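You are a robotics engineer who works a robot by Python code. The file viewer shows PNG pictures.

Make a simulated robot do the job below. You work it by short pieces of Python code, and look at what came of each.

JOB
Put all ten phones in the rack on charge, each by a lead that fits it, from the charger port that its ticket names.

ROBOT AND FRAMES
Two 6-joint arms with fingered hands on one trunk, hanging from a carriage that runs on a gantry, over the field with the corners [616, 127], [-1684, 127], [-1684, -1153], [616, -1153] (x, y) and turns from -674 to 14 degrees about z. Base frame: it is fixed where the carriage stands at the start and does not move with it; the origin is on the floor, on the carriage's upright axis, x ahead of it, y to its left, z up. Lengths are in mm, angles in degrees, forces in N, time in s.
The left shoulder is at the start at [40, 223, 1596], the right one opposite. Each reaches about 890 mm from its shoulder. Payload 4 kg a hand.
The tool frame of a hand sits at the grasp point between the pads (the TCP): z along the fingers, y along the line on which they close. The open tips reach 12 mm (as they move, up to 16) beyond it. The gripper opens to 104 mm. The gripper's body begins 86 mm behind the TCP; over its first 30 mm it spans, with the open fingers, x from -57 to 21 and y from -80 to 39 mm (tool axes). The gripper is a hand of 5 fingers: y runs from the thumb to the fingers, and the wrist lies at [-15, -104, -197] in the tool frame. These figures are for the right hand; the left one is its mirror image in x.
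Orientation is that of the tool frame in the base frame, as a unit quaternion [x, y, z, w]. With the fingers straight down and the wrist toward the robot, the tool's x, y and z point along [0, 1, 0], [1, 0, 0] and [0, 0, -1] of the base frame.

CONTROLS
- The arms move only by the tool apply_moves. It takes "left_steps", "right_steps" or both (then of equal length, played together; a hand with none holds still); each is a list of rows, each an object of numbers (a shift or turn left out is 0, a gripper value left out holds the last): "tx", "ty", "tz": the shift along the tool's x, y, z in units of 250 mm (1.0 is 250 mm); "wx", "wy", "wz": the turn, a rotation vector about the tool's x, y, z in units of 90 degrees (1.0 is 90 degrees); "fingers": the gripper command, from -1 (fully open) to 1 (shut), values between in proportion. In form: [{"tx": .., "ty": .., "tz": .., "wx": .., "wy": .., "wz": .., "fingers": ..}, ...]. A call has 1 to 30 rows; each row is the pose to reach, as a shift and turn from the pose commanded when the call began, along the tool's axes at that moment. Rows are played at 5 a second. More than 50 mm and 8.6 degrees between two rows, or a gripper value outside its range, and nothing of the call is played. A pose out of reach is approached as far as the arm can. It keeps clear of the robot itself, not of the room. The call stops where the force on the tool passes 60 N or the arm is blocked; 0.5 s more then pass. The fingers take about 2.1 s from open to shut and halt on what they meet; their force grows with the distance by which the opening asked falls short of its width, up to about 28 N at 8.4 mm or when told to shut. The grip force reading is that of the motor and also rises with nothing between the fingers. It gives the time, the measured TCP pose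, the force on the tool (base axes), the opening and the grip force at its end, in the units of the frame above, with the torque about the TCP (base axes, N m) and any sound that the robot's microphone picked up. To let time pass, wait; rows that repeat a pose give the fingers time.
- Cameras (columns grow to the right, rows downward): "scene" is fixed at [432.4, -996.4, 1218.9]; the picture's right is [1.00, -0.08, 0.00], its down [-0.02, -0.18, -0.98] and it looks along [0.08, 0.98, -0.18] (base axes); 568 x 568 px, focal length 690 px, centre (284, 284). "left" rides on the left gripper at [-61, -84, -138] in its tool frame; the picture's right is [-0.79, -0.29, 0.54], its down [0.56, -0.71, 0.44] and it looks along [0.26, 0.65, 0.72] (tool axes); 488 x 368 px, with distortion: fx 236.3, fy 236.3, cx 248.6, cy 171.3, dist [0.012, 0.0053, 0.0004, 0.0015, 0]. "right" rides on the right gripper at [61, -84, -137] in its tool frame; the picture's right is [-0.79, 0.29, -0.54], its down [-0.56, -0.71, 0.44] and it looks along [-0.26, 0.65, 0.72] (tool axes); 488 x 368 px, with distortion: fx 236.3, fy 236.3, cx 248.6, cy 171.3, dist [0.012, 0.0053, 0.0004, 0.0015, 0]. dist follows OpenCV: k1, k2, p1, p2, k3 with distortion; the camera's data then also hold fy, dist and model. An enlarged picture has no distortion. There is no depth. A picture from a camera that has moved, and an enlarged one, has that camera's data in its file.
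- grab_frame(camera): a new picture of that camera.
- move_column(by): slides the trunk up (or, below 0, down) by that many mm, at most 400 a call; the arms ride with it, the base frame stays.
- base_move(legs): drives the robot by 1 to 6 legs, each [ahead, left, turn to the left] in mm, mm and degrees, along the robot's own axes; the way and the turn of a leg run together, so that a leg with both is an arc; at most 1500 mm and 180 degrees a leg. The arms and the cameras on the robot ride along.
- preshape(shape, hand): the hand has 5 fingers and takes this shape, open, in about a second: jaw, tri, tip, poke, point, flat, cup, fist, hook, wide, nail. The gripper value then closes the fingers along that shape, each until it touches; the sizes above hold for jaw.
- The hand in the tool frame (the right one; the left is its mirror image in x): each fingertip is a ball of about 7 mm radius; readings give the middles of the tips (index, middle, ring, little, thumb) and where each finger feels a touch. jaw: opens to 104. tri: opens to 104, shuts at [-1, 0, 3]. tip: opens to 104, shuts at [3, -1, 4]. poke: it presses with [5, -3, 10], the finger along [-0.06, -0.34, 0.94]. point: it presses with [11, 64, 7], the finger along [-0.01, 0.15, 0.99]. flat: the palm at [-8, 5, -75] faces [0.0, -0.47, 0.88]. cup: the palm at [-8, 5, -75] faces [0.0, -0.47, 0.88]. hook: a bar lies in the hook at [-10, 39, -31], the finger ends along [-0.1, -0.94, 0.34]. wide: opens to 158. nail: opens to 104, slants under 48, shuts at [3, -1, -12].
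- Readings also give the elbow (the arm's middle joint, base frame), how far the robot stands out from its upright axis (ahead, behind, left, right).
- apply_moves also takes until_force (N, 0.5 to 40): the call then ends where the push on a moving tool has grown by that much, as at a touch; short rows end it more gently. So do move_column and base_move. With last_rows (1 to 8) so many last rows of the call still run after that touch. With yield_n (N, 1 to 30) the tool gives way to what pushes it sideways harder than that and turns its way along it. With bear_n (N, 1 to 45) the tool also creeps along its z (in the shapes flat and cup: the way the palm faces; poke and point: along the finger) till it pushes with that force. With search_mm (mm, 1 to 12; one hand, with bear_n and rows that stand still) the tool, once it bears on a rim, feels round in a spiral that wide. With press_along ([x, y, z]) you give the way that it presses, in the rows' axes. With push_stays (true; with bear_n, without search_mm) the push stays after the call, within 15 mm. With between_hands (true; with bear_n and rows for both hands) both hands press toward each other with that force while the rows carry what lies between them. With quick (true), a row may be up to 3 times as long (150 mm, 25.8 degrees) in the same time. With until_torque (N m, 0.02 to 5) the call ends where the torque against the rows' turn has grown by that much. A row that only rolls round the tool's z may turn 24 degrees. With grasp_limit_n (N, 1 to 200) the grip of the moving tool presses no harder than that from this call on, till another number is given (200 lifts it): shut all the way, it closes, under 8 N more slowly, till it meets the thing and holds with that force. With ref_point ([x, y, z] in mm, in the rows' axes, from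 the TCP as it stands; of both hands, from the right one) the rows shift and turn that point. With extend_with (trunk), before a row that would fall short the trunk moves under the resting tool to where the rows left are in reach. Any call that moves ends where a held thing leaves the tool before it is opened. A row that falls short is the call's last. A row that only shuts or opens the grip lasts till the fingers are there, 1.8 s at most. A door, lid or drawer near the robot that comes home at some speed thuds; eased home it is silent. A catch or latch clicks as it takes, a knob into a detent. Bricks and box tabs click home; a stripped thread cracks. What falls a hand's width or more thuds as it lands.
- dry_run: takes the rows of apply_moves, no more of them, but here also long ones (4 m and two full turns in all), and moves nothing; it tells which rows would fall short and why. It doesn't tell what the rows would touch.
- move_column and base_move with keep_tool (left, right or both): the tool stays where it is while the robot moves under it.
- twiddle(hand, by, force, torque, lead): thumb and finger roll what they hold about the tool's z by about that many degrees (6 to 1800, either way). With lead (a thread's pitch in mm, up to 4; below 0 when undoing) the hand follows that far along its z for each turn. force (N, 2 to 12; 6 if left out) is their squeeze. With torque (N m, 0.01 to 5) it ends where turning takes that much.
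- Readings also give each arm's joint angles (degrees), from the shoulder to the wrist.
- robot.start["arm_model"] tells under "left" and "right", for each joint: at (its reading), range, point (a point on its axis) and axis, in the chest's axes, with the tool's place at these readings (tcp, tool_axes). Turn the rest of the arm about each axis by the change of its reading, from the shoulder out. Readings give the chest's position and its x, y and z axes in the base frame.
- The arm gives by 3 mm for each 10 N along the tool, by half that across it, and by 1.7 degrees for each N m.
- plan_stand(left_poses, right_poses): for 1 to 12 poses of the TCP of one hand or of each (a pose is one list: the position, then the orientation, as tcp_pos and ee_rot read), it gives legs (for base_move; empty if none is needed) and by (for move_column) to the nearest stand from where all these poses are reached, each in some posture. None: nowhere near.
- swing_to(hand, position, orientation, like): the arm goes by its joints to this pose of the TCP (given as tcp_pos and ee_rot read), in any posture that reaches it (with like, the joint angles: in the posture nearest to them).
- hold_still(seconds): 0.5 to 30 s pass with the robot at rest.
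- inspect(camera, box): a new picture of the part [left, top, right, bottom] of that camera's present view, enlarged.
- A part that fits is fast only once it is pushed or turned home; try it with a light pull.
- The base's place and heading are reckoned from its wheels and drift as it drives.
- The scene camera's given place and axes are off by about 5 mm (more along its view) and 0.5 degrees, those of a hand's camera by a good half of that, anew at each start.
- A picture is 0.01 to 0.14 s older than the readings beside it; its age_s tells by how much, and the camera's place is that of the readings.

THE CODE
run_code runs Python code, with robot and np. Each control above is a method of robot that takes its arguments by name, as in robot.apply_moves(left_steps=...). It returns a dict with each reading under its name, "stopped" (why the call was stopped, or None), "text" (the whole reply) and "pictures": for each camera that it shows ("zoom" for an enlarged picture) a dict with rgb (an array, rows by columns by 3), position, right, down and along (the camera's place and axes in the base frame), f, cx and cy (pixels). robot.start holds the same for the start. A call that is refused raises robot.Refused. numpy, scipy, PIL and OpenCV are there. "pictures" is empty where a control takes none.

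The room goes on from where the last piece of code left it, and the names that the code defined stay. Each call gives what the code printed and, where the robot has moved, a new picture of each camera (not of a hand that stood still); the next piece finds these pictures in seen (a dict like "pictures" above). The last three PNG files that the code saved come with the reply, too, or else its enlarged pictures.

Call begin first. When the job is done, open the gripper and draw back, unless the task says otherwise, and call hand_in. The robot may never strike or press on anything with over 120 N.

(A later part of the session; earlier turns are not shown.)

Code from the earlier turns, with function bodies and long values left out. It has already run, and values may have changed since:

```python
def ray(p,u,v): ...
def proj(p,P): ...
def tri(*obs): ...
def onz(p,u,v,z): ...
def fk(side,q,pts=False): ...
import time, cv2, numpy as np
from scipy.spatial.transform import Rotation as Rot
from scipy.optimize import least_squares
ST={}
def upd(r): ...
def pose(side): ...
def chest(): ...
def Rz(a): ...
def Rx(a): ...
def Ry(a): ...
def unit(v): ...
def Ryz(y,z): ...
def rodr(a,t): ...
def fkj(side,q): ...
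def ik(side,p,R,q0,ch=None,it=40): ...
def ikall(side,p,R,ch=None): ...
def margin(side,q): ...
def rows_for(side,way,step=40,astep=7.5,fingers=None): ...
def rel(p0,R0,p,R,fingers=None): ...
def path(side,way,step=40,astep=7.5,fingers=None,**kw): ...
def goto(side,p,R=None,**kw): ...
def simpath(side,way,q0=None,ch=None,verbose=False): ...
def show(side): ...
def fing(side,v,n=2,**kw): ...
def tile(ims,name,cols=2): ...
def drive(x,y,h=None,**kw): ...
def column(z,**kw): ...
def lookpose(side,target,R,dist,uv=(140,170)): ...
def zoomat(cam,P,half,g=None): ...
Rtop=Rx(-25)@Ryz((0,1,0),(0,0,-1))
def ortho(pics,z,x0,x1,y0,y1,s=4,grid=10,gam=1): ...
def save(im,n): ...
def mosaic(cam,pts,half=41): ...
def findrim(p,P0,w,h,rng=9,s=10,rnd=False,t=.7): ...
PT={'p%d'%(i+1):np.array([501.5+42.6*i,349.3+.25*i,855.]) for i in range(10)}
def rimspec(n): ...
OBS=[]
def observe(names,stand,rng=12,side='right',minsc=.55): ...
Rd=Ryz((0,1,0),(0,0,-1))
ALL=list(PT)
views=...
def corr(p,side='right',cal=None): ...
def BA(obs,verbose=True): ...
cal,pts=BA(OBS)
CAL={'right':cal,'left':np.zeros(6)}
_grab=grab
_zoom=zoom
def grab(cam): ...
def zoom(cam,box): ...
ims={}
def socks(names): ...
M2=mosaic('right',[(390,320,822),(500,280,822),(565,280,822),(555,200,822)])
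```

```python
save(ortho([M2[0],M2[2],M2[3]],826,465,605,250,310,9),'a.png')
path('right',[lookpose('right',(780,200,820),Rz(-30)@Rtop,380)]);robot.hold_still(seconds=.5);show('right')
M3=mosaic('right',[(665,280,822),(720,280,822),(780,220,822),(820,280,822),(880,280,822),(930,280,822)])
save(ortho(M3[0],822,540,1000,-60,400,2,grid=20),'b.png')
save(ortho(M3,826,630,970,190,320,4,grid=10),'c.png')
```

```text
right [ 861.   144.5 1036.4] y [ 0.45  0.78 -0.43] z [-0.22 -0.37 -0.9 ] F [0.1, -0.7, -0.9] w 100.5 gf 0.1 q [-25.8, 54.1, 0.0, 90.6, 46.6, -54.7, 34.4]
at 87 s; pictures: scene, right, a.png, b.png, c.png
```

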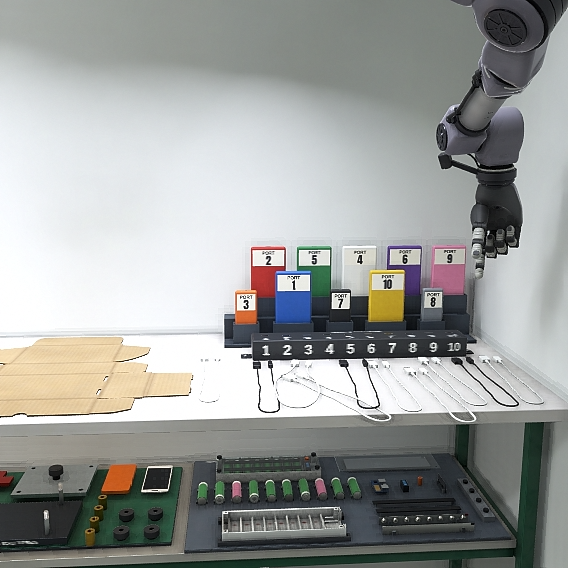

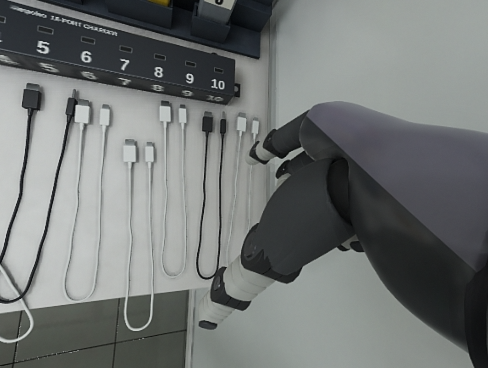

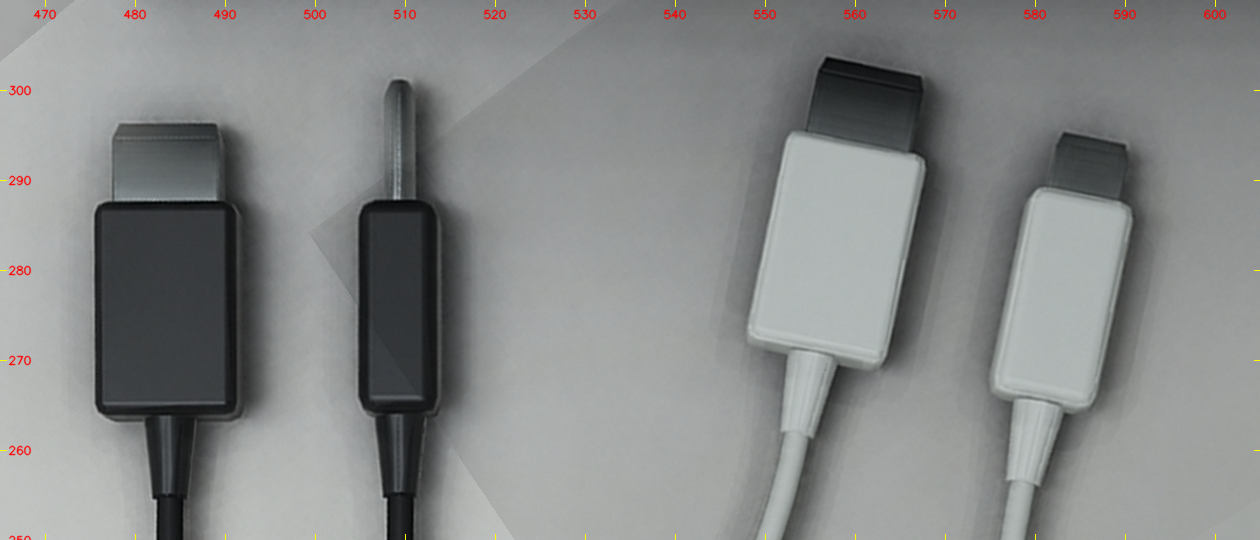

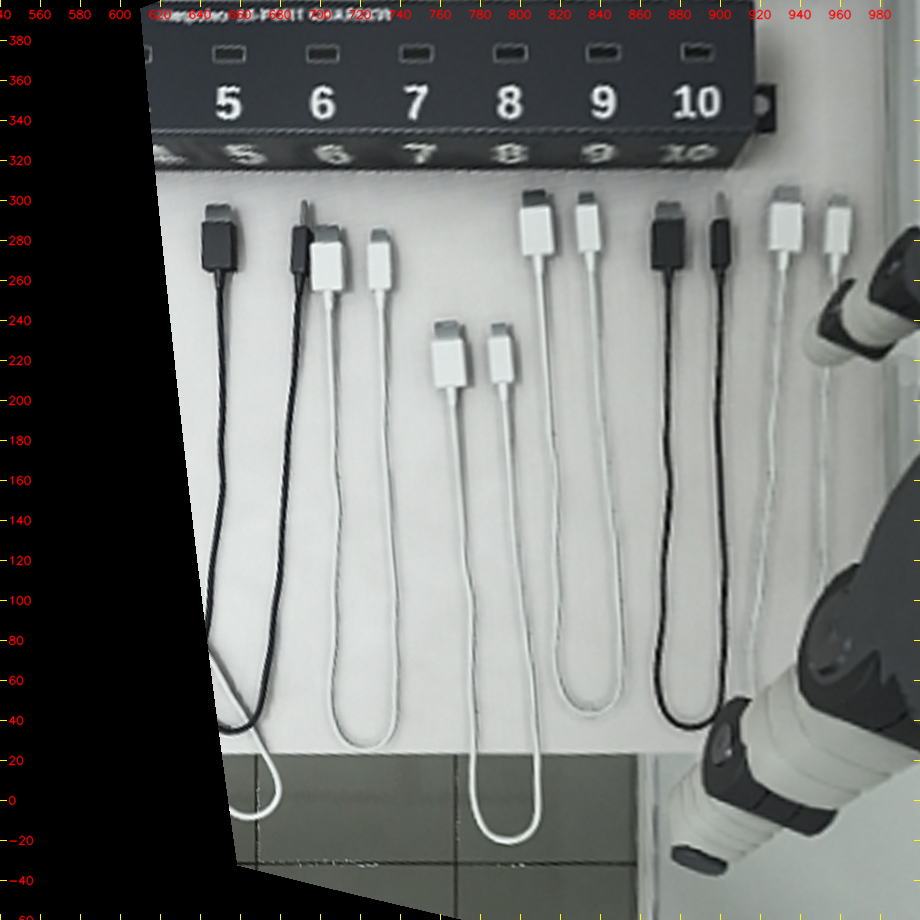

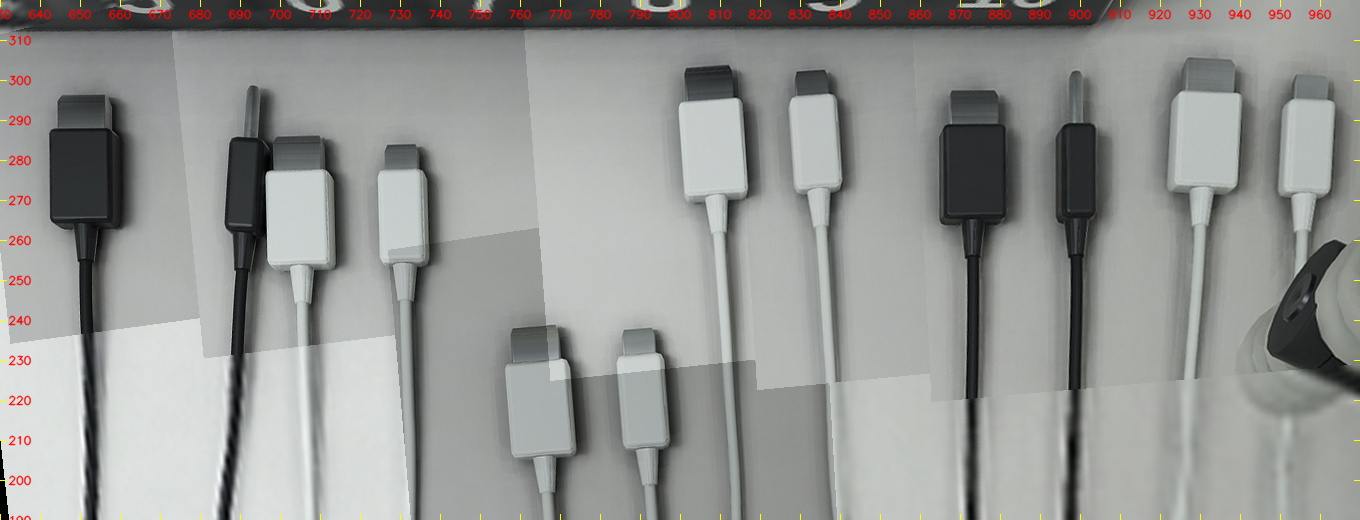

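```python
def Rpick(alpha=45,yaw=0):
    a=np.radians(alpha);return Rz(yaw)@Ryz((-1,0,0),(0,np.sin(a),-np.cos(a)))
def Rins(beta=45,yaw=0):
    a=np.radians(beta);return Rz(yaw)@Ryz((1,0,0),(0,np.sin(a),-np.cos(a)))
def Rmid(t=45,yaw=0):
    a=np.radians(t);return Rz(yaw)@Ryz((0,-np.cos(a),-np.sin(a)),(0,np.sin(a),-np.cos(a)))
print(Rmid()[:,1],'thumb dir',-Rmid()[:,1])
def scan(seq,ch,side='right',q0=(0,10,0,80,40,-55,-120)):
    q,e,P=ik(side,*seq[0],q0,ch);m=margin(side,q);s=abs(q[5]);me=e;mx=P[:,0].max();q1=q.copy()
    for (p0,R0),(p1,R1) in zip(seq,seq[1:]):
        rv=Rot.from_matrix(R0.T@R1).as_rotvec();n=max(2,int(np.degrees(np.linalg.norm(rv))/18))
        for k in range(1,n+1):
            q,e,P=ik(side,np.array(p0)+(np.array(p1)-p0)*k/n,R0@Rot.from_rotvec(rv*k/n).as_matrix(),q,ch,15)
            m=min(m,margin(side,q));s=min(s,abs(q[5]));me=max(me,e);mx=max(mx,P[:,0].max())
            if me>3:return -1,0,0,q1,q
    return m,s,mx,q1,q
res=[]
for hd in(60,75,90,105,120):
  for dx in(-100,0,100,200):
    for dy in (350,450,550):
      for cz in(1400,1500,1600):
        sh=np.array([600,300,0])-Rz(hd)@[dy,-dx,0];cp=sh-Rz(hd)@[40,-223,0];cp[2]=cz
        seq=[((600,280,828),Rpick(45,0)),((600,260,930),Rmid()),((600,351,880),Rins(45)),((600,486,1040),Rins(45))]
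        m,s,mx,q1,q2=scan(seq,(cp,Rz(hd)),q0=(0,10,0,80,40,-55,-120))
        if m>0:res.append((round(m),round(s),round(mx),hd,dx,dy,cz,cp.round(),q1.round(),q2.round()))
res.sort(key=lambda r:-min(r[0],r[1]))
for r in res[:20]:print(r)
```

```text
[ 0.   -0.71 -0.71] thumb dir [-0.    0.71  0.71]
at 87 s; pictures: none, as the robot has not moved
```

```python
def Rmid(t=45,yaw=0):
    a=np.radians(t);return Rz(yaw)@Ryz((0,np.cos(a),np.sin(a)),(0,np.sin(a),-np.cos(a)))
for q0,tm in[((0,10,0,70,-110,45,35),45),((0,10,0,80,40,-55,-120),10)]:
  res=[]
  for hd in(60,75,90,105,120):
    for dx in(-100,0,100,200):
      for dy in (250,350,450,550):
        for cz in(1300,1400,1500,1600):
            sh=np.array([600,300,0])-Rz(hd)@[dy,-dx,0];cp=sh-Rz(hd)@[40,-223,0];cp[2]=cz
            seq=[((600,280,828),Rpick(45,0)),((600,260,930),Rmid(tm)),((600,351,880),Rins(45)),((600,486,1040),Rins(45))]
            m,s,mx,q1,q2=scan(seq,(cp,Rz(hd)),q0=q0)
            if m>0:res.append((round(m),round(s),round(mx),hd,dx,dy,cz,cp.round(),q1.round(),q2.round()))
  res.sort(key=lambda r:-min(r[0],r[1]))
  print(q0)
  for r in res[:14]:print(r)
```

```text
(0, 10, 0, 70, -110, 45, 35)
(22, 22, 711, 105, 100, 350, 1500, array([ 389., -160., 1500.]), array([-15.,  16.,   0.,  58., -65.,  35.,  -0.]), array([ 11.,   8.,   0.,  93., 139.,  76., -59.]))
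(20, 31, 706, 105, 100, 250, 1500, array([ 363.,  -64., 1500.]), array([-29.,  17.,   0.,  67., -55.,  34., -11.]), array([ -6.,  11.,   0., 112., 141.,  80., -58.]))
(19, 47, 704, 105, 100, 250, 1600, array([ 363.,  -64., 1600.]), array([ -7.,  11.,   0.,  22., -42.,  50., -38.]), array([ -4.,   7.,   0.,  93., 135.,  66., -46.]))
(18, 20, 704, 90, 100, 350, 1500, array([ 277.,  -90., 1500.]), array([ -9.,  21.,   0.,  49., -71.,  50.,  -4.]), array([  7.,   7.,   0.,  97., 146.,  66., -69.]))
(25, 18, 736, 120, 200, 450, 1500, array([ 479., -336., 1500.]), array([  4.,  18.,   0.,  36., -55.,  31.,  -3.]), array([ 38.,  17.,   0.,  49., 139.,  69., -44.]))
(17, 27, 704, 90, 100, 250, 1500, array([ 277.,   10., 1500.]), array([-25.,  22.,   0.,  60., -62.,  48., -10.]), array([-10.,  10.,   0., 115., 147.,  69., -67.]))
(22, 17, 705, 105, 100, 450, 1500, array([ 415., -257., 1500.]), array([  3.,  15.,   0.,  41., -71.,  37.,   1.]), array([ 30.,   6.,   0.,  66., 135.,  69., -54.]))
(17, 18, 704, 105, 200, 450, 1500, array([ 318., -283., 1500.]), array([ 13.,  22.,   0.,  19., -61.,  49., -10.]), array([ 32.,  16.,   0.,  59., 145.,  62., -55.]))
(16, 17, 778, 120, 100, 350, 1500, array([ 515., -199., 1500.]), array([-17.,  10.,   0.,  64., -58.,  20.,  -2.]), array([ 14.,  10.,   0.,  88., 136.,  86., -49.]))
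(22, 15, 704, 90, 100, 450, 1500, array([ 277., -190., 1500.]), array([ 11.,  18.,   0.,  28., -76.,  53.,  -7.]), array([ 24.,   5.,   0.,  73., 142.,  60., -66.]))
(15, 37, 704, 120, 100, 250, 1600, array([ 465., -113., 1600.]), array([-12.,   6.,   0.,  34., -27.,  37., -41.]), array([ -1.,  10.,   0.,  89., 134.,  78., -37.]))
(15, 21, 732, 120, 200, 350, 1500, array([ 429., -249., 1500.]), array([-14.,  20.,   0.,  54., -47.,  28.,  -5.]), array([ 16.,  23.,   0.,  81., 149.,  81., -47.]))
(14, 16, 704, 90, 0, 450, 1500, array([ 377., -190., 1500.]), array([  4.,  10.,   0.,  42., -85.,  45.,   2.]), array([ 25.,  -7.,   0.,  72., 128.,  62., -63.]))
(14, 21, 763, 120, 100, 250, 1500, array([ 465., -113., 1500.]), array([-31.,  10.,   0.,  72., -44.,  21., -17.]), array([ -2.,  14.,   0., 108., 139.,  92., -49.]))
(0, 10, 0, 80, 40, -55, -120)
(29, 30, 704, 90, 200, 450, 1400, array([ 177., -190., 1400.]), array([   0.,   36.,    0.,   73.,   95.,  -55., -141.]), array([ 27.,   6.,   0.,  71., -37., -61., 112.]))
(28, 48, 704, 90, 200, 550, 1300, array([ 177., -290., 1300.]), array([  15.,   35.,    0.,   75.,   84.,  -64., -126.]), array([ 51.,   5.,   0.,  48., -38., -60., 111.]))
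(27, 45, 704, 75, 200, 550, 1300, array([  39., -160., 1300.]), array([  27.,   35.,    0.,   56.,   86.,  -81., -144.]), array([ 45.,   4.,   0.,  62., -26., -59.,  93.]))
(27, 27, 708, 105, 200, 450, 1400, array([ 318., -283., 1400.]), array([  -7.,   33.,    0.,   85.,   82.,  -39., -122.]), array([ 32.,   8.,   0.,  62., -43., -67., 126.]))
(27, 44, 710, 105, 200, 550, 1300, array([ 344., -379., 1300.]), array([   8.,   33.,    0.,   86.,   69.,  -50., -105.]), array([ 59.,   6.,   0.,  31., -47., -63., 128.]))
(26, 27, 704, 75, 200, 450, 1300, array([  65.,  -64., 1300.]), array([   1.,   47.,    0.,   83.,  102.,  -69., -138.]), array([ 29.,   5.,   0.,  92., -22., -71.,  88.]))
(22, 28, 704, 90, 200, 450, 1300, array([ 177., -190., 1300.]), array([  -9.,   49.,    0.,   95.,   97.,  -49., -123.]), array([ 33.,   6.,   0.,  82., -32., -74., 101.]))
(22, 34, 843, 120, 200, 450, 1300, array([ 479., -336., 1300.]), array([-16.,  34.,   0., 108.,  43., -34., -71.]), array([ 41.,  10.,   0.,  64., -44., -85., 126.]))
(21, 31, 704, 60, 200, 450, 1300, array([ -11.,   87., 1300.]), array([  14.,   43.,    0.,   68.,   97.,  -90., -151.]), array([ 24.,   6.,   0., 101.,  -9., -72.,  74.]))
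(21, 32, 704, 90, 200, 550, 1400, array([ 177., -290., 1400.]), array([  26.,   28.,    0.,   43.,   85.,  -63., -151.]), array([ 50.,   5.,   0.,  30., -48., -46., 127.]))
(20, 31, 766, 105, 200, 450, 1300, array([ 318., -283., 1300.]), array([-15.,  45.,   0., 104.,  74., -36., -98.]), array([ 37.,   8.,   0.,  73., -39., -79., 114.]))
(19, 36, 704, 90, 100, 550, 1400, array([ 277., -290., 1400.]), array([  15.,   20.,    0.,   66.,   73.,  -57., -134.]), array([ 48.,  -4.,   0.,  34., -55., -53., 131.]))
(17, 30, 704, 75, 100, 550, 1400, array([ 135., -186., 1400.]), array([  27.,   21.,    0.,   48.,   77.,  -72., -153.]), array([ 41.,  -6.,   0.,  49., -45., -48., 111.]))
(17, 38, 704, 90, 100, 450, 1400, array([ 277., -190., 1400.]), array([  -5.,   25.,    0.,   88.,   76.,  -52., -128.]), array([ 27.,  -6.,   0.,  72., -49., -63., 115.]))
at 87 s; pictures: none, as the robot has not moved
```

```python
def RA(t,yaw=0,s=1):   # s=+1: tool y along +x (thumb left); t: tilt of fingers toward +y
    a=np.radians(t);return Rz(yaw)@Ryz((s,0,0),(0,np.sin(a),-np.cos(a)))
res=[]
for hd in(75,90,105):
    for dx in(100,150,200,250,300):
      for dy in (450,520,590):
        for cz in(1200,1300,1400):
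            sh=np.array([600,300,0])-Rz(hd)@[dy,-dx,0];cp=sh-Rz(hd)@[40,-223,0];cp[2]=cz
            seq=[((600,280,828),RA(33,11)),((600,260,930),Rmid(10)),((600,351,880),RA(57,11,-1)),((600,486,1040),RA(57,11,-1))]
            m,s,mx,q1,q2=scan(seq,(cp,Rz(hd)),q0=(10,10,0,80,-40,-55,110))
            if m>0:res.append((round(m),round(s),round(mx),hd,dx,dy,cz,cp.round(),q1.round(),q2.round()))
res.sort(key=lambda r:-min(r[0],r[1]))
for r in res[:16]:print(r)
```

```text
(28, 37, 733, 105, 200, 520, 1300, array([ 336., -350., 1300.]), array([  8.,   5.,   0.,  83., -38., -68., 113.]), array([  55.,   32.,    0.,   47.,   74.,  -71., -130.]))
(26, 45, 733, 90, 150, 520, 1300, array([ 227., -260., 1300.]), array([  4.,   3.,   0.,  90., -33., -60.,  99.]), array([  58.,   25.,    0.,   45.,   73.,  -80., -136.]))
(26, 37, 748, 105, 250, 520, 1200, array([ 288., -363., 1200.]), array([ 12.,  14.,   0.,  97., -26., -81., 103.]), array([  73.,   35.,    0.,   31.,   68.,  -79., -133.]))
(24, 54, 733, 75, 100, 520, 1300, array([ 143., -157., 1300.]), array([  2.,   1.,   0.,  94., -24., -54.,  83.]), array([  61.,   18.,    0.,   42.,   72.,  -89., -142.]))
(24, 44, 733, 90, 200, 520, 1200, array([ 177., -260., 1200.]), array([  7.,  13.,   0., 104., -20., -76.,  92.]), array([  72.,   29.,    0.,   35.,   71.,  -88., -136.]))
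(24, 23, 733, 105, 200, 450, 1400, array([ 318., -283., 1400.]), array([ -2.,   5.,   0.,  75., -44., -54., 127.]), array([  33.,   36.,    0.,   63.,   85.,  -63., -132.]))
(23, 43, 768, 105, 200, 520, 1200, array([ 336., -350., 1200.]), array([ 12.,   6.,   0.,  98., -34., -82., 102.]), array([  60.,   33.,    0.,   56.,   70.,  -78., -118.]))
(22, 27, 733, 90, 200, 450, 1300, array([ 177., -190., 1300.]), array([ -8.,  13.,   0., 101., -25., -61., 102.]), array([  42.,   37.,    0.,   66.,   86.,  -81., -129.]))
(22, 27, 739, 105, 150, 450, 1400, array([ 367., -270., 1400.]), array([ -2.,  -1.,   0.,  76., -51., -56., 128.]), array([  28.,   33.,    0.,   74.,   79.,  -60., -123.]))
(22, 31, 733, 105, 150, 520, 1400, array([ 385., -337., 1400.]), array([ 10.,  -1.,   0.,  61., -52., -54., 131.]), array([  48.,   26.,    0.,   44.,   75.,  -63., -138.]))
(21, 41, 745, 105, 150, 520, 1300, array([ 385., -337., 1300.]), array([  8.,  -2.,   0.,  83., -45., -68., 114.]), array([  47.,   29.,    0.,   62.,   70.,  -69., -120.]))
(20, 61, 733, 75, 100, 520, 1200, array([ 143., -157., 1200.]), array([  6.,   1.,   0., 109., -21., -72.,  74.]), array([  65.,   19.,    0.,   53.,   72.,  -95., -129.]))
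(20, 35, 733, 75, 150, 450, 1300, array([ 113.,  -77., 1300.]), array([-11.,  12.,   0., 105., -17., -54.,  87.]), array([  44.,   29.,    0.,   69.,   84.,  -92., -131.]))
(20, 36, 733, 90, 100, 450, 1400, array([ 277., -190., 1400.]), array([ -7.,  -3.,   0.,  81., -49., -46., 115.]), array([  32.,   25.,    0.,   72.,   77.,  -72., -130.]))
(20, 49, 733, 90, 150, 520, 1200, array([ 227., -260., 1200.]), array([  8.,   3.,   0., 105., -29., -76.,  89.]), array([  62.,   26.,    0.,   55.,   72.,  -87., -124.]))
(20, 48, 779, 105, 150, 520, 1200, array([ 385., -337., 1200.]), array([ 12.,  -3.,   0.,  98., -42., -82., 101.]), array([  54.,   30.,    0.,   68.,   67.,  -77., -110.]))
at 87 s; pictures: none, as the robot has not moved
```

```python
path('right',[(np.array([680,250,1150.]),Rd)])
upd(robot.preshape(shape='fist',hand='left'))
p,R=pose('left');w=[(p+[60,30,230],Rx(25)@R)];print(simpath('left',w));path('left',w);show('left')
p,R=pose('right');w=[(np.array([680,330,1330.]),Rx(25)@Rd)];print(simpath('right',w));path('right',w);show('right')
drive(50,-260,90);column(1300);print(ST['robot x, y, heading'],ST['chest position']);show('right');show('left')
w=[(np.array([381,300,920.]),RA(33,11))];print(simpath('right',w))
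```

```text
STOP None err 6.1 les: [-24.1, 40.7, 0.0, 122.6, 21.6, -57.6, 24.7]
right_elbow: [733.4, -169.2, 1341.8]
right joints allow a turn about the tool's z of: [110.0, -110.0]
trunk travel left (down, up): [-769.0, 31.0]
robot x, y, heading: [284.3, -126.1, 90.0]
stands out: [483.0, 108.0, 417.0, 526.0]
chest position: [283.9, -128.8, 1596.1]
chest axes: [[-0.0015, 1.0, 0.0001], [-1.0, -0.0015, 0.0], [0.0, -0.0001, 1.0]]
{'q': array([  3.,   7.,   0., 144.,   4., -91.,   6.]), 'margin': 0, 'err': np.float64(47.3), 'jump': 6, 'maxx': 132, 'maxy': 201, 'minz': 1257}
STOP None err 77.0 angles: [-24.2, 40.9, 0.0, 122.5, 21.8, -57.4, 24.9]
right_elbow: [732.7, -163.2, 1344.0]
left joints allow a turn about the tool's z of: [110.0, -30.0]
trunk travel left (down, up): [-769.0, 31.0]
robot x, y, heading: [284.3, -126.1, 90.0]
stands out: [451.0, 108.0, 377.0, 526.0]
chest position: [283.7, -128.9, 1596.1]
chest axes: [[-0.0015, 1.0, 0.0], [-1.0, -0.0015, 0.0002], [0.0002, 0.0, 1.0]]
left [ -14.6  302.  1315.4] y [-0.01  0.96  0.29] z [-0.    0.29 -0.96] F [-0.6, 0.4, -0.4] w 96.2 gf 0.1 q [-5.9, 15.5, 0.0, 143.8, 7.8, -83.3, 12.7]
{'q': array([-30.,  68.,   0., 133.,   5., -36.,  62.]), 'margin': 11, 'err': np.float64(58.7), 'jump': 20, 'maxx': 848, 'maxy': 203, 'minz': 1331}
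STOP None err 71.7 4 (row 4: the arm can't take that pose from this posture; short by 32.0 mm and 4.0 degrees)
right joints allow a turn about the tool's z of: [0.0, 0.0]
trunk travel left (down, up): [-769.0, 31.0]
robot x, y, heading: [284.3, -126.1, 90.0]
stands out: [497.0, 94.0, 377.0, 632.0]
chest position: [285.1, -127.9, 1594.3]
chest axes: [[-0.0015, 1.0, 0.0], [-1.0, -0.0015, -0.0001], [-0.0001, 0.0, 1.0]]
right [ 678.   304.  1263.2] y [-0.    0.96  0.27] z [ 0.    0.27 -0.96] F [-0.3, 0.1, 0.4] w 100.5 gf 0.1 q [-38.0, 73.9, 0.0, 128.1, -1.4, -38.0, 74.8]
[52.3, -262.5, 89.8] [48.6, -260.9, 1301.8]
right [443.9 168.9 970.4] y [-0.    0.96  0.27] z [ 0.    0.27 -0.96] F [-0.5, -0.3, -0.4] w 100.5 gf 0.1 q [-37.9, 73.8, 0.0, 128.1, -1.2, -38.0, 74.5]
left [-248.5  168.3 1022. ] y [-0.    0.96  0.29] z [ 0.    0.29 -0.96] F [1.0, -0.7, -0.9] w 96.2 gf 0.0 q [-6.3, 15.3, 0.0, 143.9, 7.6, -82.7, 12.6]
{'q': array([-66., 147.,   0., 114.,  27., -53., 172.]), 'margin': 0, 'err': np.float64(161.1), 'jump': 46, 'maxx': 614, 'maxy': 177, 'minz': 1061}
at 99 s; pictures: scene, right, left
```

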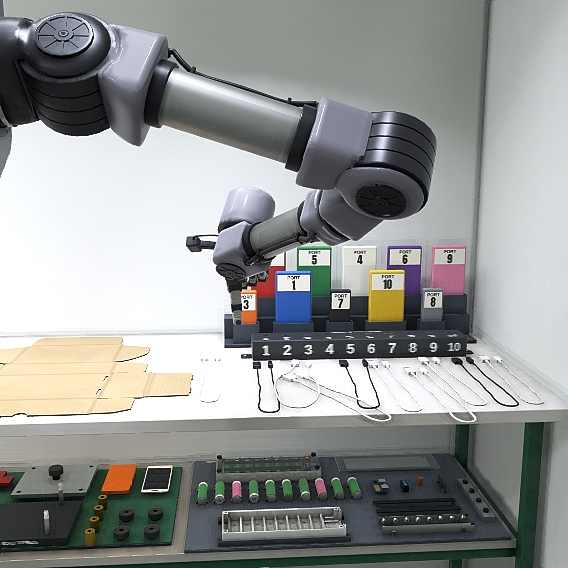

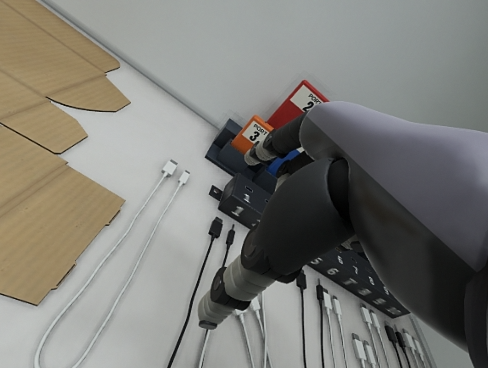

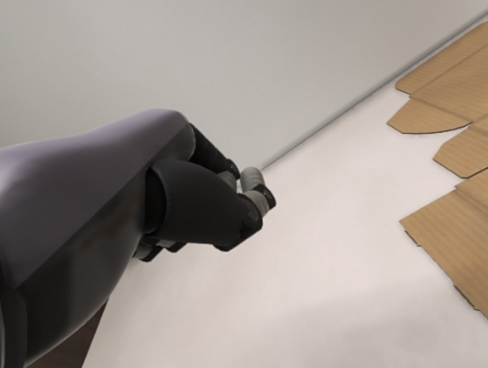

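```python
_path=path
def path(side,way,check=True,**kw):
    if check:
        s=simpath(side,way)
        if s['err']>2 or s['maxx']>945 or s['jump']>40: raise RuntimeError('path check %s'%s)
    r=_path(side,way,**kw)
    return r
for w in ([(np.array([420,300,930.]),Rd),(np.array([381,300,920.]),RA(33,11))],[(np.array([400,280,930.]),Rz(-20)@Rd),(np.array([381,300,920.]),RA(33,11))]):
    print(simpath('right',w,verbose=True))
```

```text
[-51.79 106.5    0.   118.4  -18.94 -32.9  122.74] 0.0
[-56.45 121.69   0.   110.92 -20.5  -28.48 140.31] 0.0
[-60.22 132.96   0.   102.25 -22.76 -21.44 154.77] 0.2
[-64.05 142.88   0.    90.16 -36.46 -11.2  172.  ] 25.9
[-64.37 141.73   0.    94.95 -21.55 -17.8  169.64] 0.0
[-64.76 141.8    0.    98.2  -14.54 -23.47 169.29] 0.1
[-65.27 142.41   0.   100.82  -9.72 -28.73 171.86] 0.0
[-65.87 143.45   0.   103.1   -5.64 -33.64 172.  ] 13.4
[-66.   144.88   0.   105.1   -1.73 -38.18 172.  ] 29.5
[-66.   146.66   0.   106.89   2.27 -42.32 172.  ] 47.7
[-66.   147.     0.   108.45   6.4  -45.81 172.  ] 63.5
[-66.   147.     0.   109.84  10.6  -48.61 172.  ] 80.7
[-66.   147.     0.   111.08  14.81 -50.71 172.  ] 99.6
[-66.   147.     0.   112.19  18.93 -52.11 172.  ] 119.6
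[-66.   147.     0.   113.18  22.87 -52.87 172.  ] 140.2
[-66.   147.     0.   114.09  26.57 -53.1  172.  ] 161.1
{'q': array([-66., 147.,   0., 114.,  27., -53., 172.]), 'margin': 0, 'err': np.float64(161.1), 'jump': 48, 'maxx': 602, 'maxy': 229, 'minz': 1061}
[-53.23 108.37   0.   121.52 -16.13 -39.78 125.47] 0.1
[-57.57 124.45   0.   117.95  -9.44 -40.64 140.51] 0.0
[-60.35 136.72   0.   113.54  -0.39 -37.47 149.63] 0.3
[-62.85 146.74   0.   108.08  10.39 -31.8  154.25] 0.1
[-63.6  147.     0.   108.93  10.35 -35.33 162.25] 2.5
[-64.43 147.     0.   109.77  10.91 -38.82 170.11] 8.9
[-65.3  147.     0.   110.57  12.07 -42.11 172.  ] 22.1
[-66.   147.     0.   111.31  13.73 -45.05 172.  ] 46.1
[-66.   147.     0.   111.98  15.9  -47.62 172.  ] 68.5
[-66.   147.     0.   112.59  18.4  -49.72 172.  ] 91.6
[-66.   147.     0.   113.14  21.09 -51.32 172.  ] 114.8
[-66.   147.     0.   113.64  23.85 -52.43 172.  ] 138.0
[-66.   147.     0.   114.09  26.57 -53.1  172.  ] 161.1
{'q': array([-66., 147.,   0., 114.,  27., -53., 172.]), 'margin': 0, 'err': np.float64(161.1), 'jump': 51, 'maxx': 598, 'maxy': 208, 'minz': 1061}
at 99 s; pictures: none, as the robot has not moved
```

```python
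def jointpath(side,q1,n=10):
    q0=np.array(ST[side+'_joint angles']);cp,cR=chest();o=[]
    for k in range(n+1):
        T,Rt,J,P=fkj(side,q0+(q1-q0)*k/n);o.append(np.r_[cR@T+cp,cR@P[2]+cp,cR@P[4]+cp])
    return np.array(o).round()
def swing(side,p,R,like):
    r=upd(robot.swing_to(hand=side,position=[float(v) for v in p],orientation=[float(v) for v in Rot.from_matrix(R).as_quat()],like=[float(v) for v in like]))
    if r['stopped']:print('SWING STOP',r['stopped'])
    return r
q,e,P=ik('right',(420,250,950),RA(33,11),[5,5,0,90,-30,-60,100]);print(q,e);print(jointpath('right',q))
```

```text
[  4.91   3.37   0.   112.66 -28.08 -80.81  86.25] 0.0019982807416195174
[[ 444.  170.  970.  602. -257. 1207.  459.   15. 1131.]
 [ 468.  182.  977.  588. -271. 1172.  463.   16. 1127.]
 [ 489.  190.  982.  569. -280. 1136.  464.   18. 1121.]
 [ 504.  196.  982.  545. -282. 1100.  461.   21. 1115.]
 [ 514.  201.  980.  518. -278. 1066.  454.   28. 1108.]
 [ 516.  206.  975.  486. -269. 1035.  444.   37. 1101.]
 [ 512.  212.  968.  452. -254. 1009.  430.   48. 1096.]
 [ 500.  219.  961.  414. -235.  987.  413.   62. 1094.]
 [ 481.  228.  954.  375. -212.  972.  392.   77. 1094.]
 [ 454.  238.  950.  334. -187.  964.  367.   94. 1098.]
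 [ 420.  250.  950.  292. -162.  962.  340.  112. 1107.]]
at 99 s; pictures: none, as the robot has not moved
```

```python
swing('right',(420,250,950),RA(33,11),q);show('right')
fing('right',.5)
path('right',[(np.array([381,315,870.]),RA(33,11))]);upd(robot.hold_still(seconds=.5));show('right')
g=grab('right');z=zoomat('right',(392,332,824),41,g)
tile([z['rgb'],zoom('scene',[160,290,260,390])['rgb']],'a.png')
save(ortho([g,z],828,360,430,305,360,12),'b.png')
```

```text
right [421.4 251.2 949.3] y [0.98 0.19 0.  ] z [-0.1   0.54 -0.84] F [-0.4, 0.3, -0.1] w 100.5 gf 0.0 q [4.9, 3.4, 0.0, 112.6, -28.1, -80.6, 86.1]
right [380.6 313.9 868.6] y [0.98 0.19 0.  ] z [-0.1   0.53 -0.84] F [-0.3, 1.0, -1.0] w 26.7 gf 0.1 q [10.8, -3.6, 0.0, 88.9, -37.7, -65.0, 95.0]
at 106 s; pictures: scene, right, a.png, b.png
```

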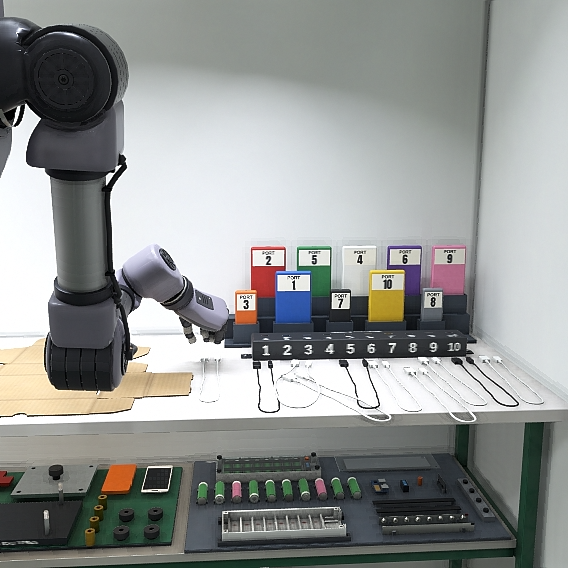

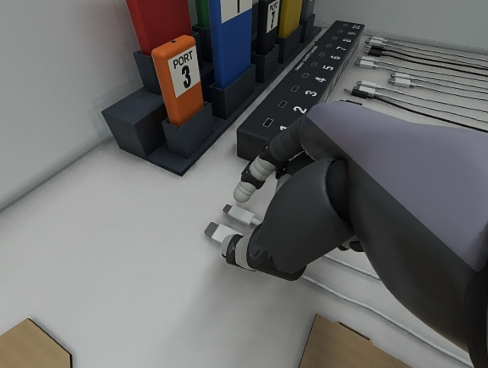

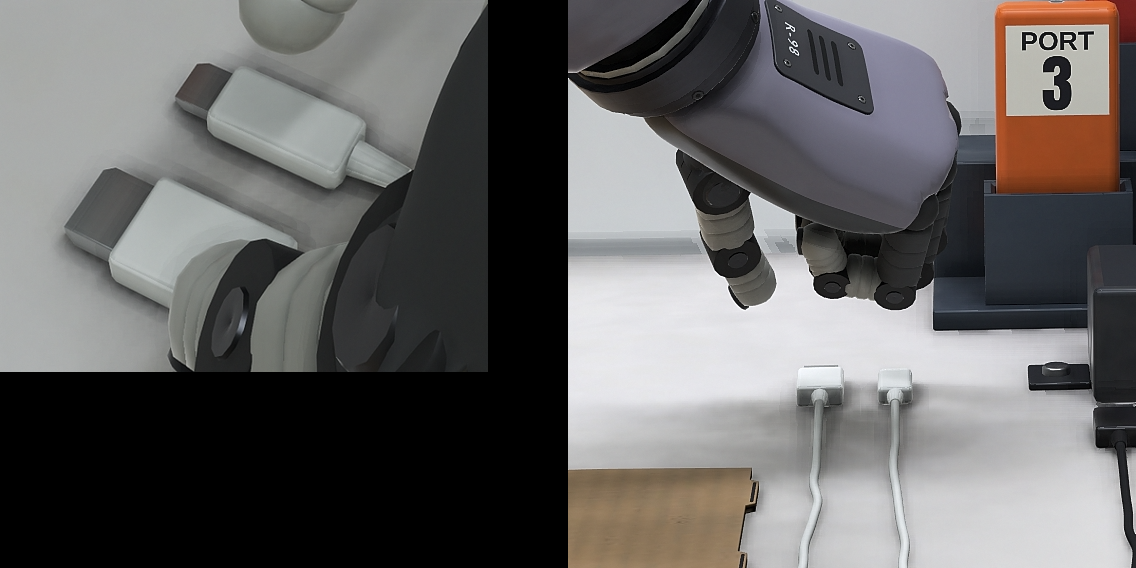

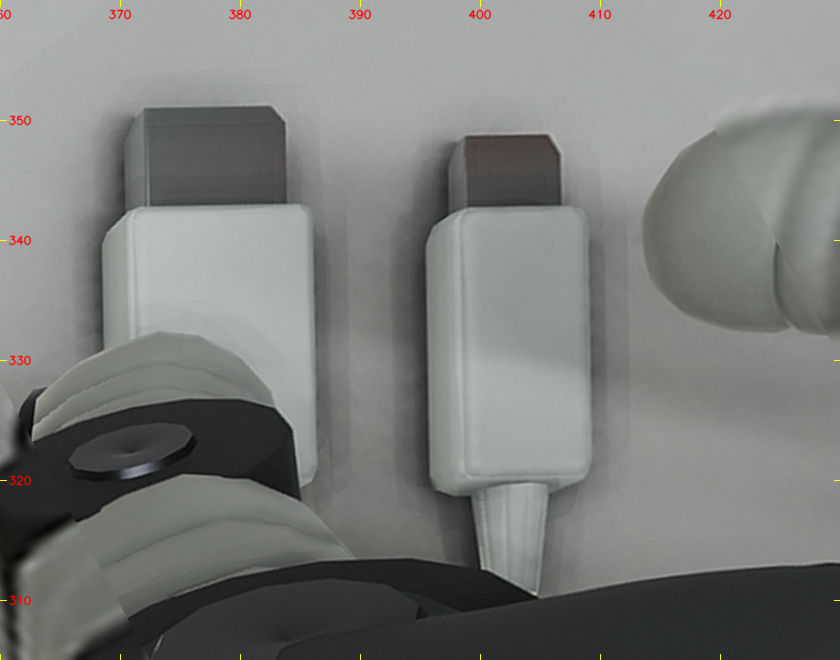

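```python
PIN0=np.array([3.4,-.4,3.5])
def skew(w,side='right'):
    a=unit([6.8 if side=='right' else -6.8,w+14.5,1.1]);return Ryz(a,np.array([0,0,1])-a*a[2]).T
def pin0(side): return PIN0*([1,1,1] if side=='right' else [-1,1,1])
def tp(P,Rp,w,side='right'):
    R=Rp@skew(w,side);return np.array(P,float)-R@pin0(side),R
def tips(side):
    p,R=pose(side);f=np.array(ST[side+'_fingertips']);return p+R@f[0],p+R@f[4]
def opening(w): return 1-w/52.
def rest(t=.5): return upd(robot.hold_still(seconds=t))
fing('right',opening(21))
path('right',[tp((376.5,332,845),RA(33),16)]);rest();print(tips('right'))
r=path('right',[tp((376.5,332,824),RA(33),16)],step=2,until_force=2);print(r['stopped']);rest();show('right');print(tips('right'))
print(r['text'])
g=grab('right');z=zoomat('right',(385,332,824),41,g)
tile([z['rgb'],zoom('scene',[160,290,260,390])['rgb']],'a.png')
```

```text
(array([393.49, 333.25, 847.13]), array([358.22, 334.39, 847.12]))
STOP stopped in row 11 (right hand): the force on the tool changed by as much as was asked; the commanded pose now lies on the row's line, as far along as the tool got err 6.6 trunk travel left (down, up): [-475.0, 325.0]
robot x, y, heading: [52.3, -262.5, 89.8]
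stands out: [606.0, 94.0, 375.0, 370.0]
chest position: [48.7, -260.8, 1301.8]
chest axes: [[0.0009, 1.0, 0.0], [-1.0, 0.0009, 0.0], [0.0, 0.0, 1.0]]
stopped in row 11 (right hand): the force on the tool changed by as much as was asked; the commanded pose now lies on the row's line, as far along as the tool got
stopped in row 11 (right hand): the force on the tool changed by as much as was asked; the commanded pose now lies on the row's line, as far along as the tool got
right [375.7 326.7 831.7] y [ 0.98 -0.2  -0.09] z [ 0.04  0.55 -0.84] F [-0.2, 0.4, 1.4] w 21.6 gf 0.0 q [18.7, -6.9, 0.0, 70.7, -47.8, -72.6, 123.3]
(array([393.19, 330.9 , 830.85]), array([357.65, 331.91, 831.03]))
time_s: 111.7
left_tcp_pos: [-248.9, 167.9, 1020.4]
left_ee_rot: [0.0, 0.989, 0.148, 0.002]
left_contact_force: [0.1, 0.5, 0.2]
left_moment: [0.0, 0.02, 0.01]
left_grip_width: 96.2
left_grip_force: 0.1
left_shape: fist
left_fingertips: [[-7.4, -5.2, -58.1], [9.6, -7.9, -57.9], [25.9, -10.1, -63.5], [42.1, -11.2, -67.1], [-20.4, 18.1, -20.5]]
left_joint angles: [-6.4, 15.3, 0.0, 143.9, 7.5, -82.6, 12.6]
left_elbow: [-261.0, -229.2, 966.8]
right_tcp_pos: [375.7, 326.6, 831.6]
right_ee_rot: [0.75, 0.596, 0.194, -0.211]
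right_contact_force: [-0.4, -0.5, 1.2]
right_moment: [-0.02, 0.01, 0.01]
right_grip_width: 21.7
right_grip_force: 0.0
right_shape: tip
right_fingertips: [[6.7, 16.3, 3.7], [-10.6, -3.8, -46.8], [-25.9, -6.8, -56.1], [-41.6, -10.3, -61.3], [-0.2, -18.3, 3.2]]
right_touch: [-, -, -, -, [-6.8, -21.1, 11.4]]
right_joint angles: [18.6, -6.9, 0.0, 70.7, -47.8, -72.7, 123.3]
right_elbow: [229.4, -83.2, 989.3]
right joints allow a turn about the tool's z of: [60.0, -80.0]
trunk travel left (down, up): [-475.0, 325.0]
robot x, y, heading: [52.3, -262.5, 89.8]
stands out: [606.0, 94.0, 375.0, 370.0]
chest position: [48.7, -260.8, 1301.8]
chest axes: [[0.0009, 1.0, 0.0], [-1.0, 0.0009, 0.0], [0.0, 0.0, 1.0]]
stopped in row 11 (right hand): the force on the tool changed by as much as was asked; the commanded pose now lies on the row's line, as far along as the tool got
at 112 s; pictures: scene, right, a.png
```

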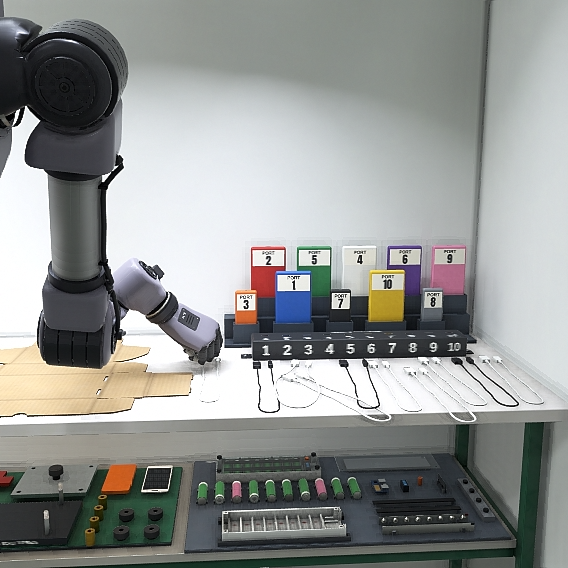

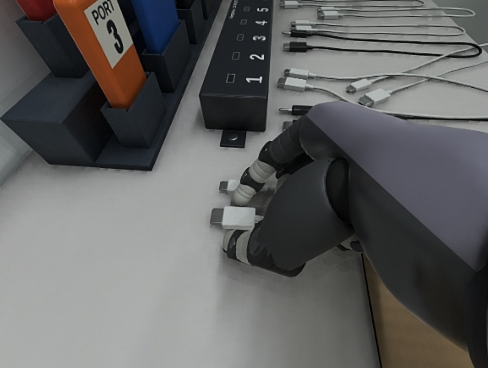

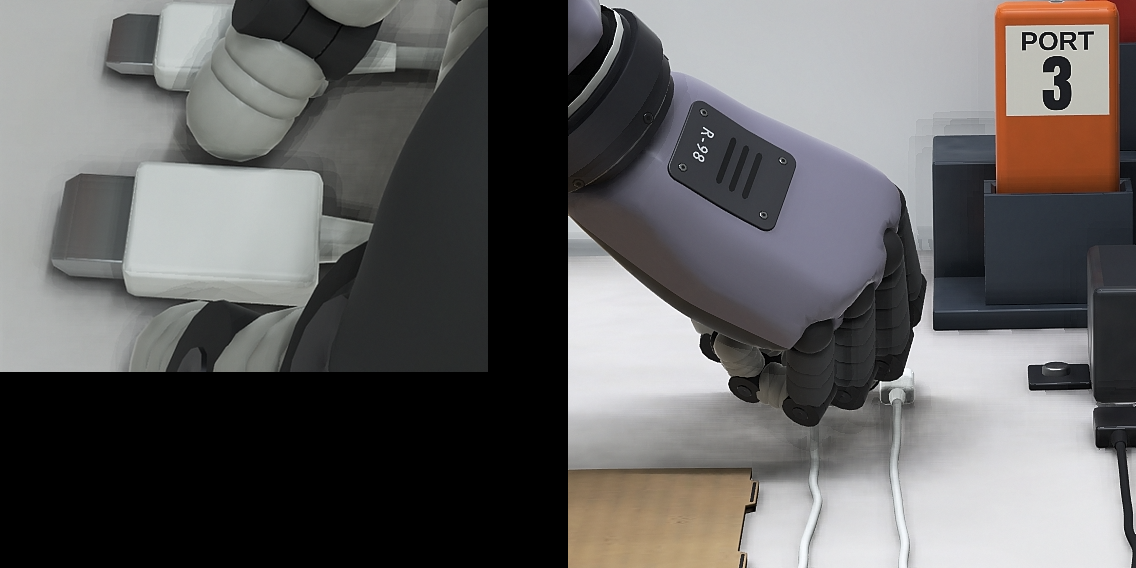

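```python
def look(side='right',P=None,box=None,name='a.png',half=41):
    p,R=pose(side);P=p+R@pin0(side) if P is None else P
    g=grab(side);z=zoomat(side,P,half,g);sc=grab('scene');s=zoomat('scene',P,48,sc)
    tile([z['rgb'],s['rgb']],name);return z,s
def st(side='right'):
    p,R=pose(side);print(side,'tcp',p,'F',ST[side+'_contact_force'],'w',ST[side+'_grip_width'],'gf',ST[side+'_grip_force'],'tips',ST[side+'_fingertips'][0],ST[side+'_fingertips'][4],'touch',ST.get(side+'_touch'))
_upd=upd
def upd(r):
    if 'time_s' in r:
        for s in('left','right'):ST.pop(s+'_touch',None)
    return _upd(r)
r=fing('right',1,n=4,grasp_limit_n=10);st()
z,s=look(name='a.png')
p,R=pose('right');r=path('right',[(p+[0,-3,25],R)],step=5);print(r['stopped']);rest();st()
z,s=look(name='b.png')
```

```text
right tcp [375.7 326.9 832.1] F [0.1, -0.3, 2.3] w 13.4 gf 4.4 tips [5.1, 11.5, 3.9] [0.4, -13.4, 2.9] touch [[4.1, 7.8, 6.0], None, None, None, [0.2, -7.5, 5.1]]
None
right tcp [374.2 323.6 856.1] F [-0.3, -0.1, -0.1] w 11.1 gf 3.7 tips [6.3, 9.4, 3.4] [0.5, -10.2, 1.7] touch [[2.1, 10.8, 10.8], None, None, None, [1.4, -4.6, 3.5]]
at 117 s; pictures: scene, right, a.png, b.png
```

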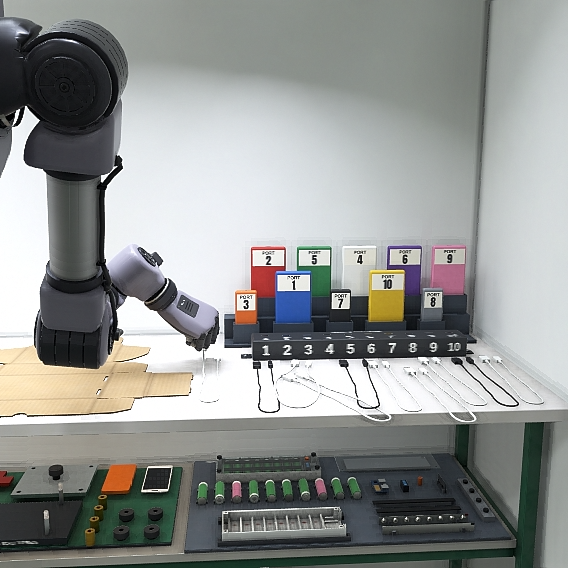

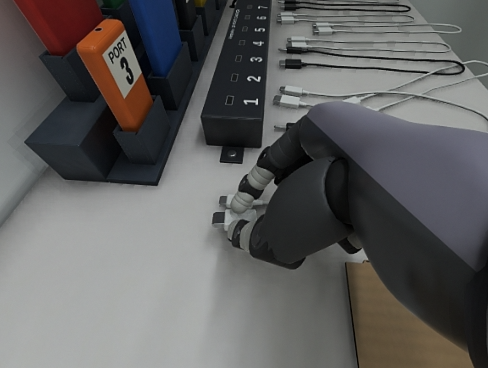

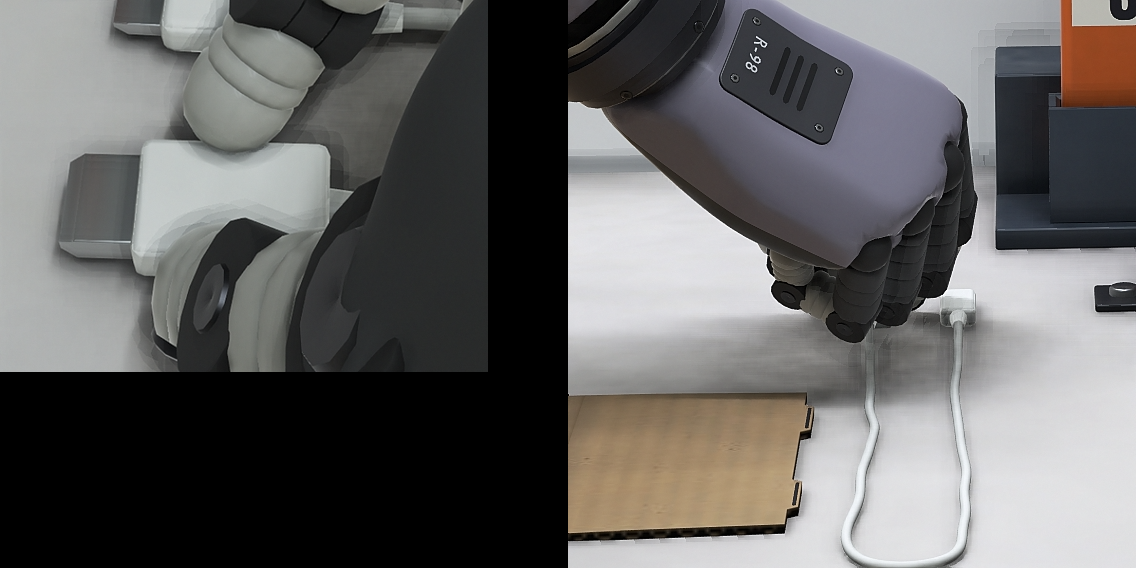

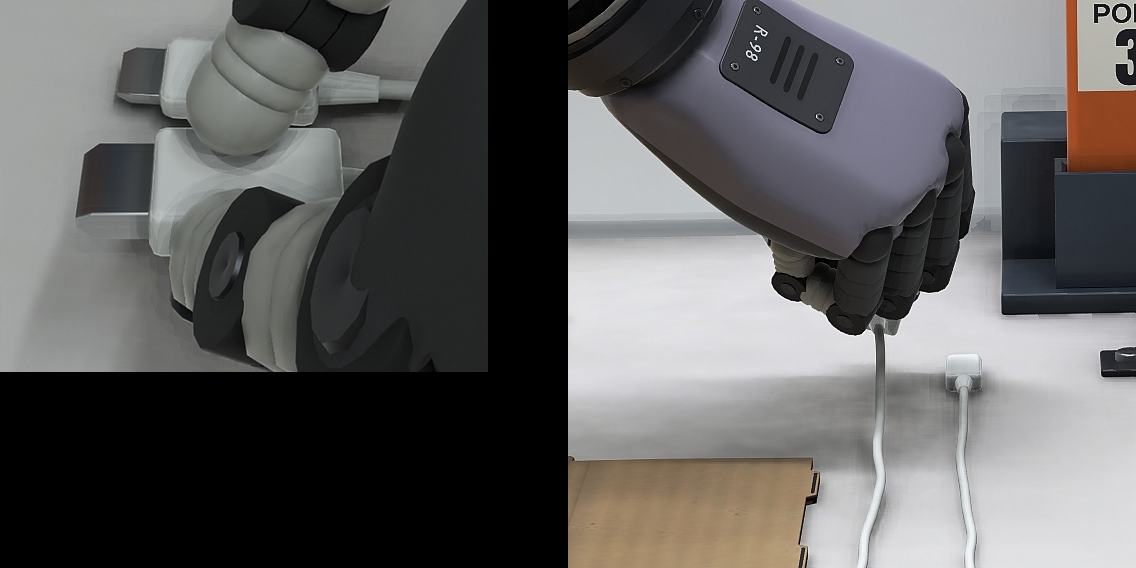

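```python
def short(r): return (r['stopped'] or '')[:60]
def _path(side,way,step=40,astep=7.5,fingers=None,**kw):
    rows=rows_for(side,way,step,astep);r=None
    while rows:
        p0,R0=pose(side);ch=rows[:25];rows=rows[25:]
        r=upd(robot.apply_moves(**{side+'_steps':[rel(p0,R0,p,R,fingers) for p,R in ch]},**kw))
        e=np.linalg.norm(pose(side)[0]-ch[-1][0])
        if r['stopped']:
            if 'until_force' not in kw or 'changed by as much' not in r['stopped']: print('STOP',r['stopped'])
            break
        if e>8 and not kw: raise RuntimeError('fell short %.1f %s'%(e,r['text'][-300:]))
    return r
def shift(side,d,**kw):
    p,R=pose(side);return path(side,[(p+np.array(d,float),R)],**kw)
r=shift('right',[0,3,-28],step=2,until_force=1.5);st()
fing('right',opening(22));shift('right',[0,0,45]);
upd(robot.preshape(shape='nail',hand='right'));fing('right',opening(24));st()
NAIL0=np.array([3.6,-1.0,-12.3])
def tpn(P,Rp,w,side='right'):
    R=Rp@skew(w,side);return np.array(P,float)-R@(NAIL0*([1,1,1] if side=='right' else [-1,1,1])),R
path('right',[tpn((376,331,862),RA(0),16)]);rest();print(tips('right'))
g=grab('right');z=zoomat('right',(385,332,824),41,g)
save(ortho([g,z],829.5,355,425,305,360,10),'a.png')
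```

```text
right tcp [376.2 326.2 834.3] F [-1.2, -0.3, 0.7] w 10.7 gf 4.7 tips [6.3, 9.4, 3.4] [0.4, -10.6, 2.1] touch [[3.0, 10.0, 10.3], None, None, None, [1.1, -5.2, 4.0]]
right tcp [375.6 326.8 880.2] F [0.1, -0.2, -0.1] w 25.8 gf 0.0 tips [7.3, 18.1, -11.5] [1.1, -20.3, -13.2] touch None
(array([398.44, 330.96, 861.3 ]), array([357.72, 331.6 , 859.89]))
at 128 s; pictures: scene, right, a.png
```

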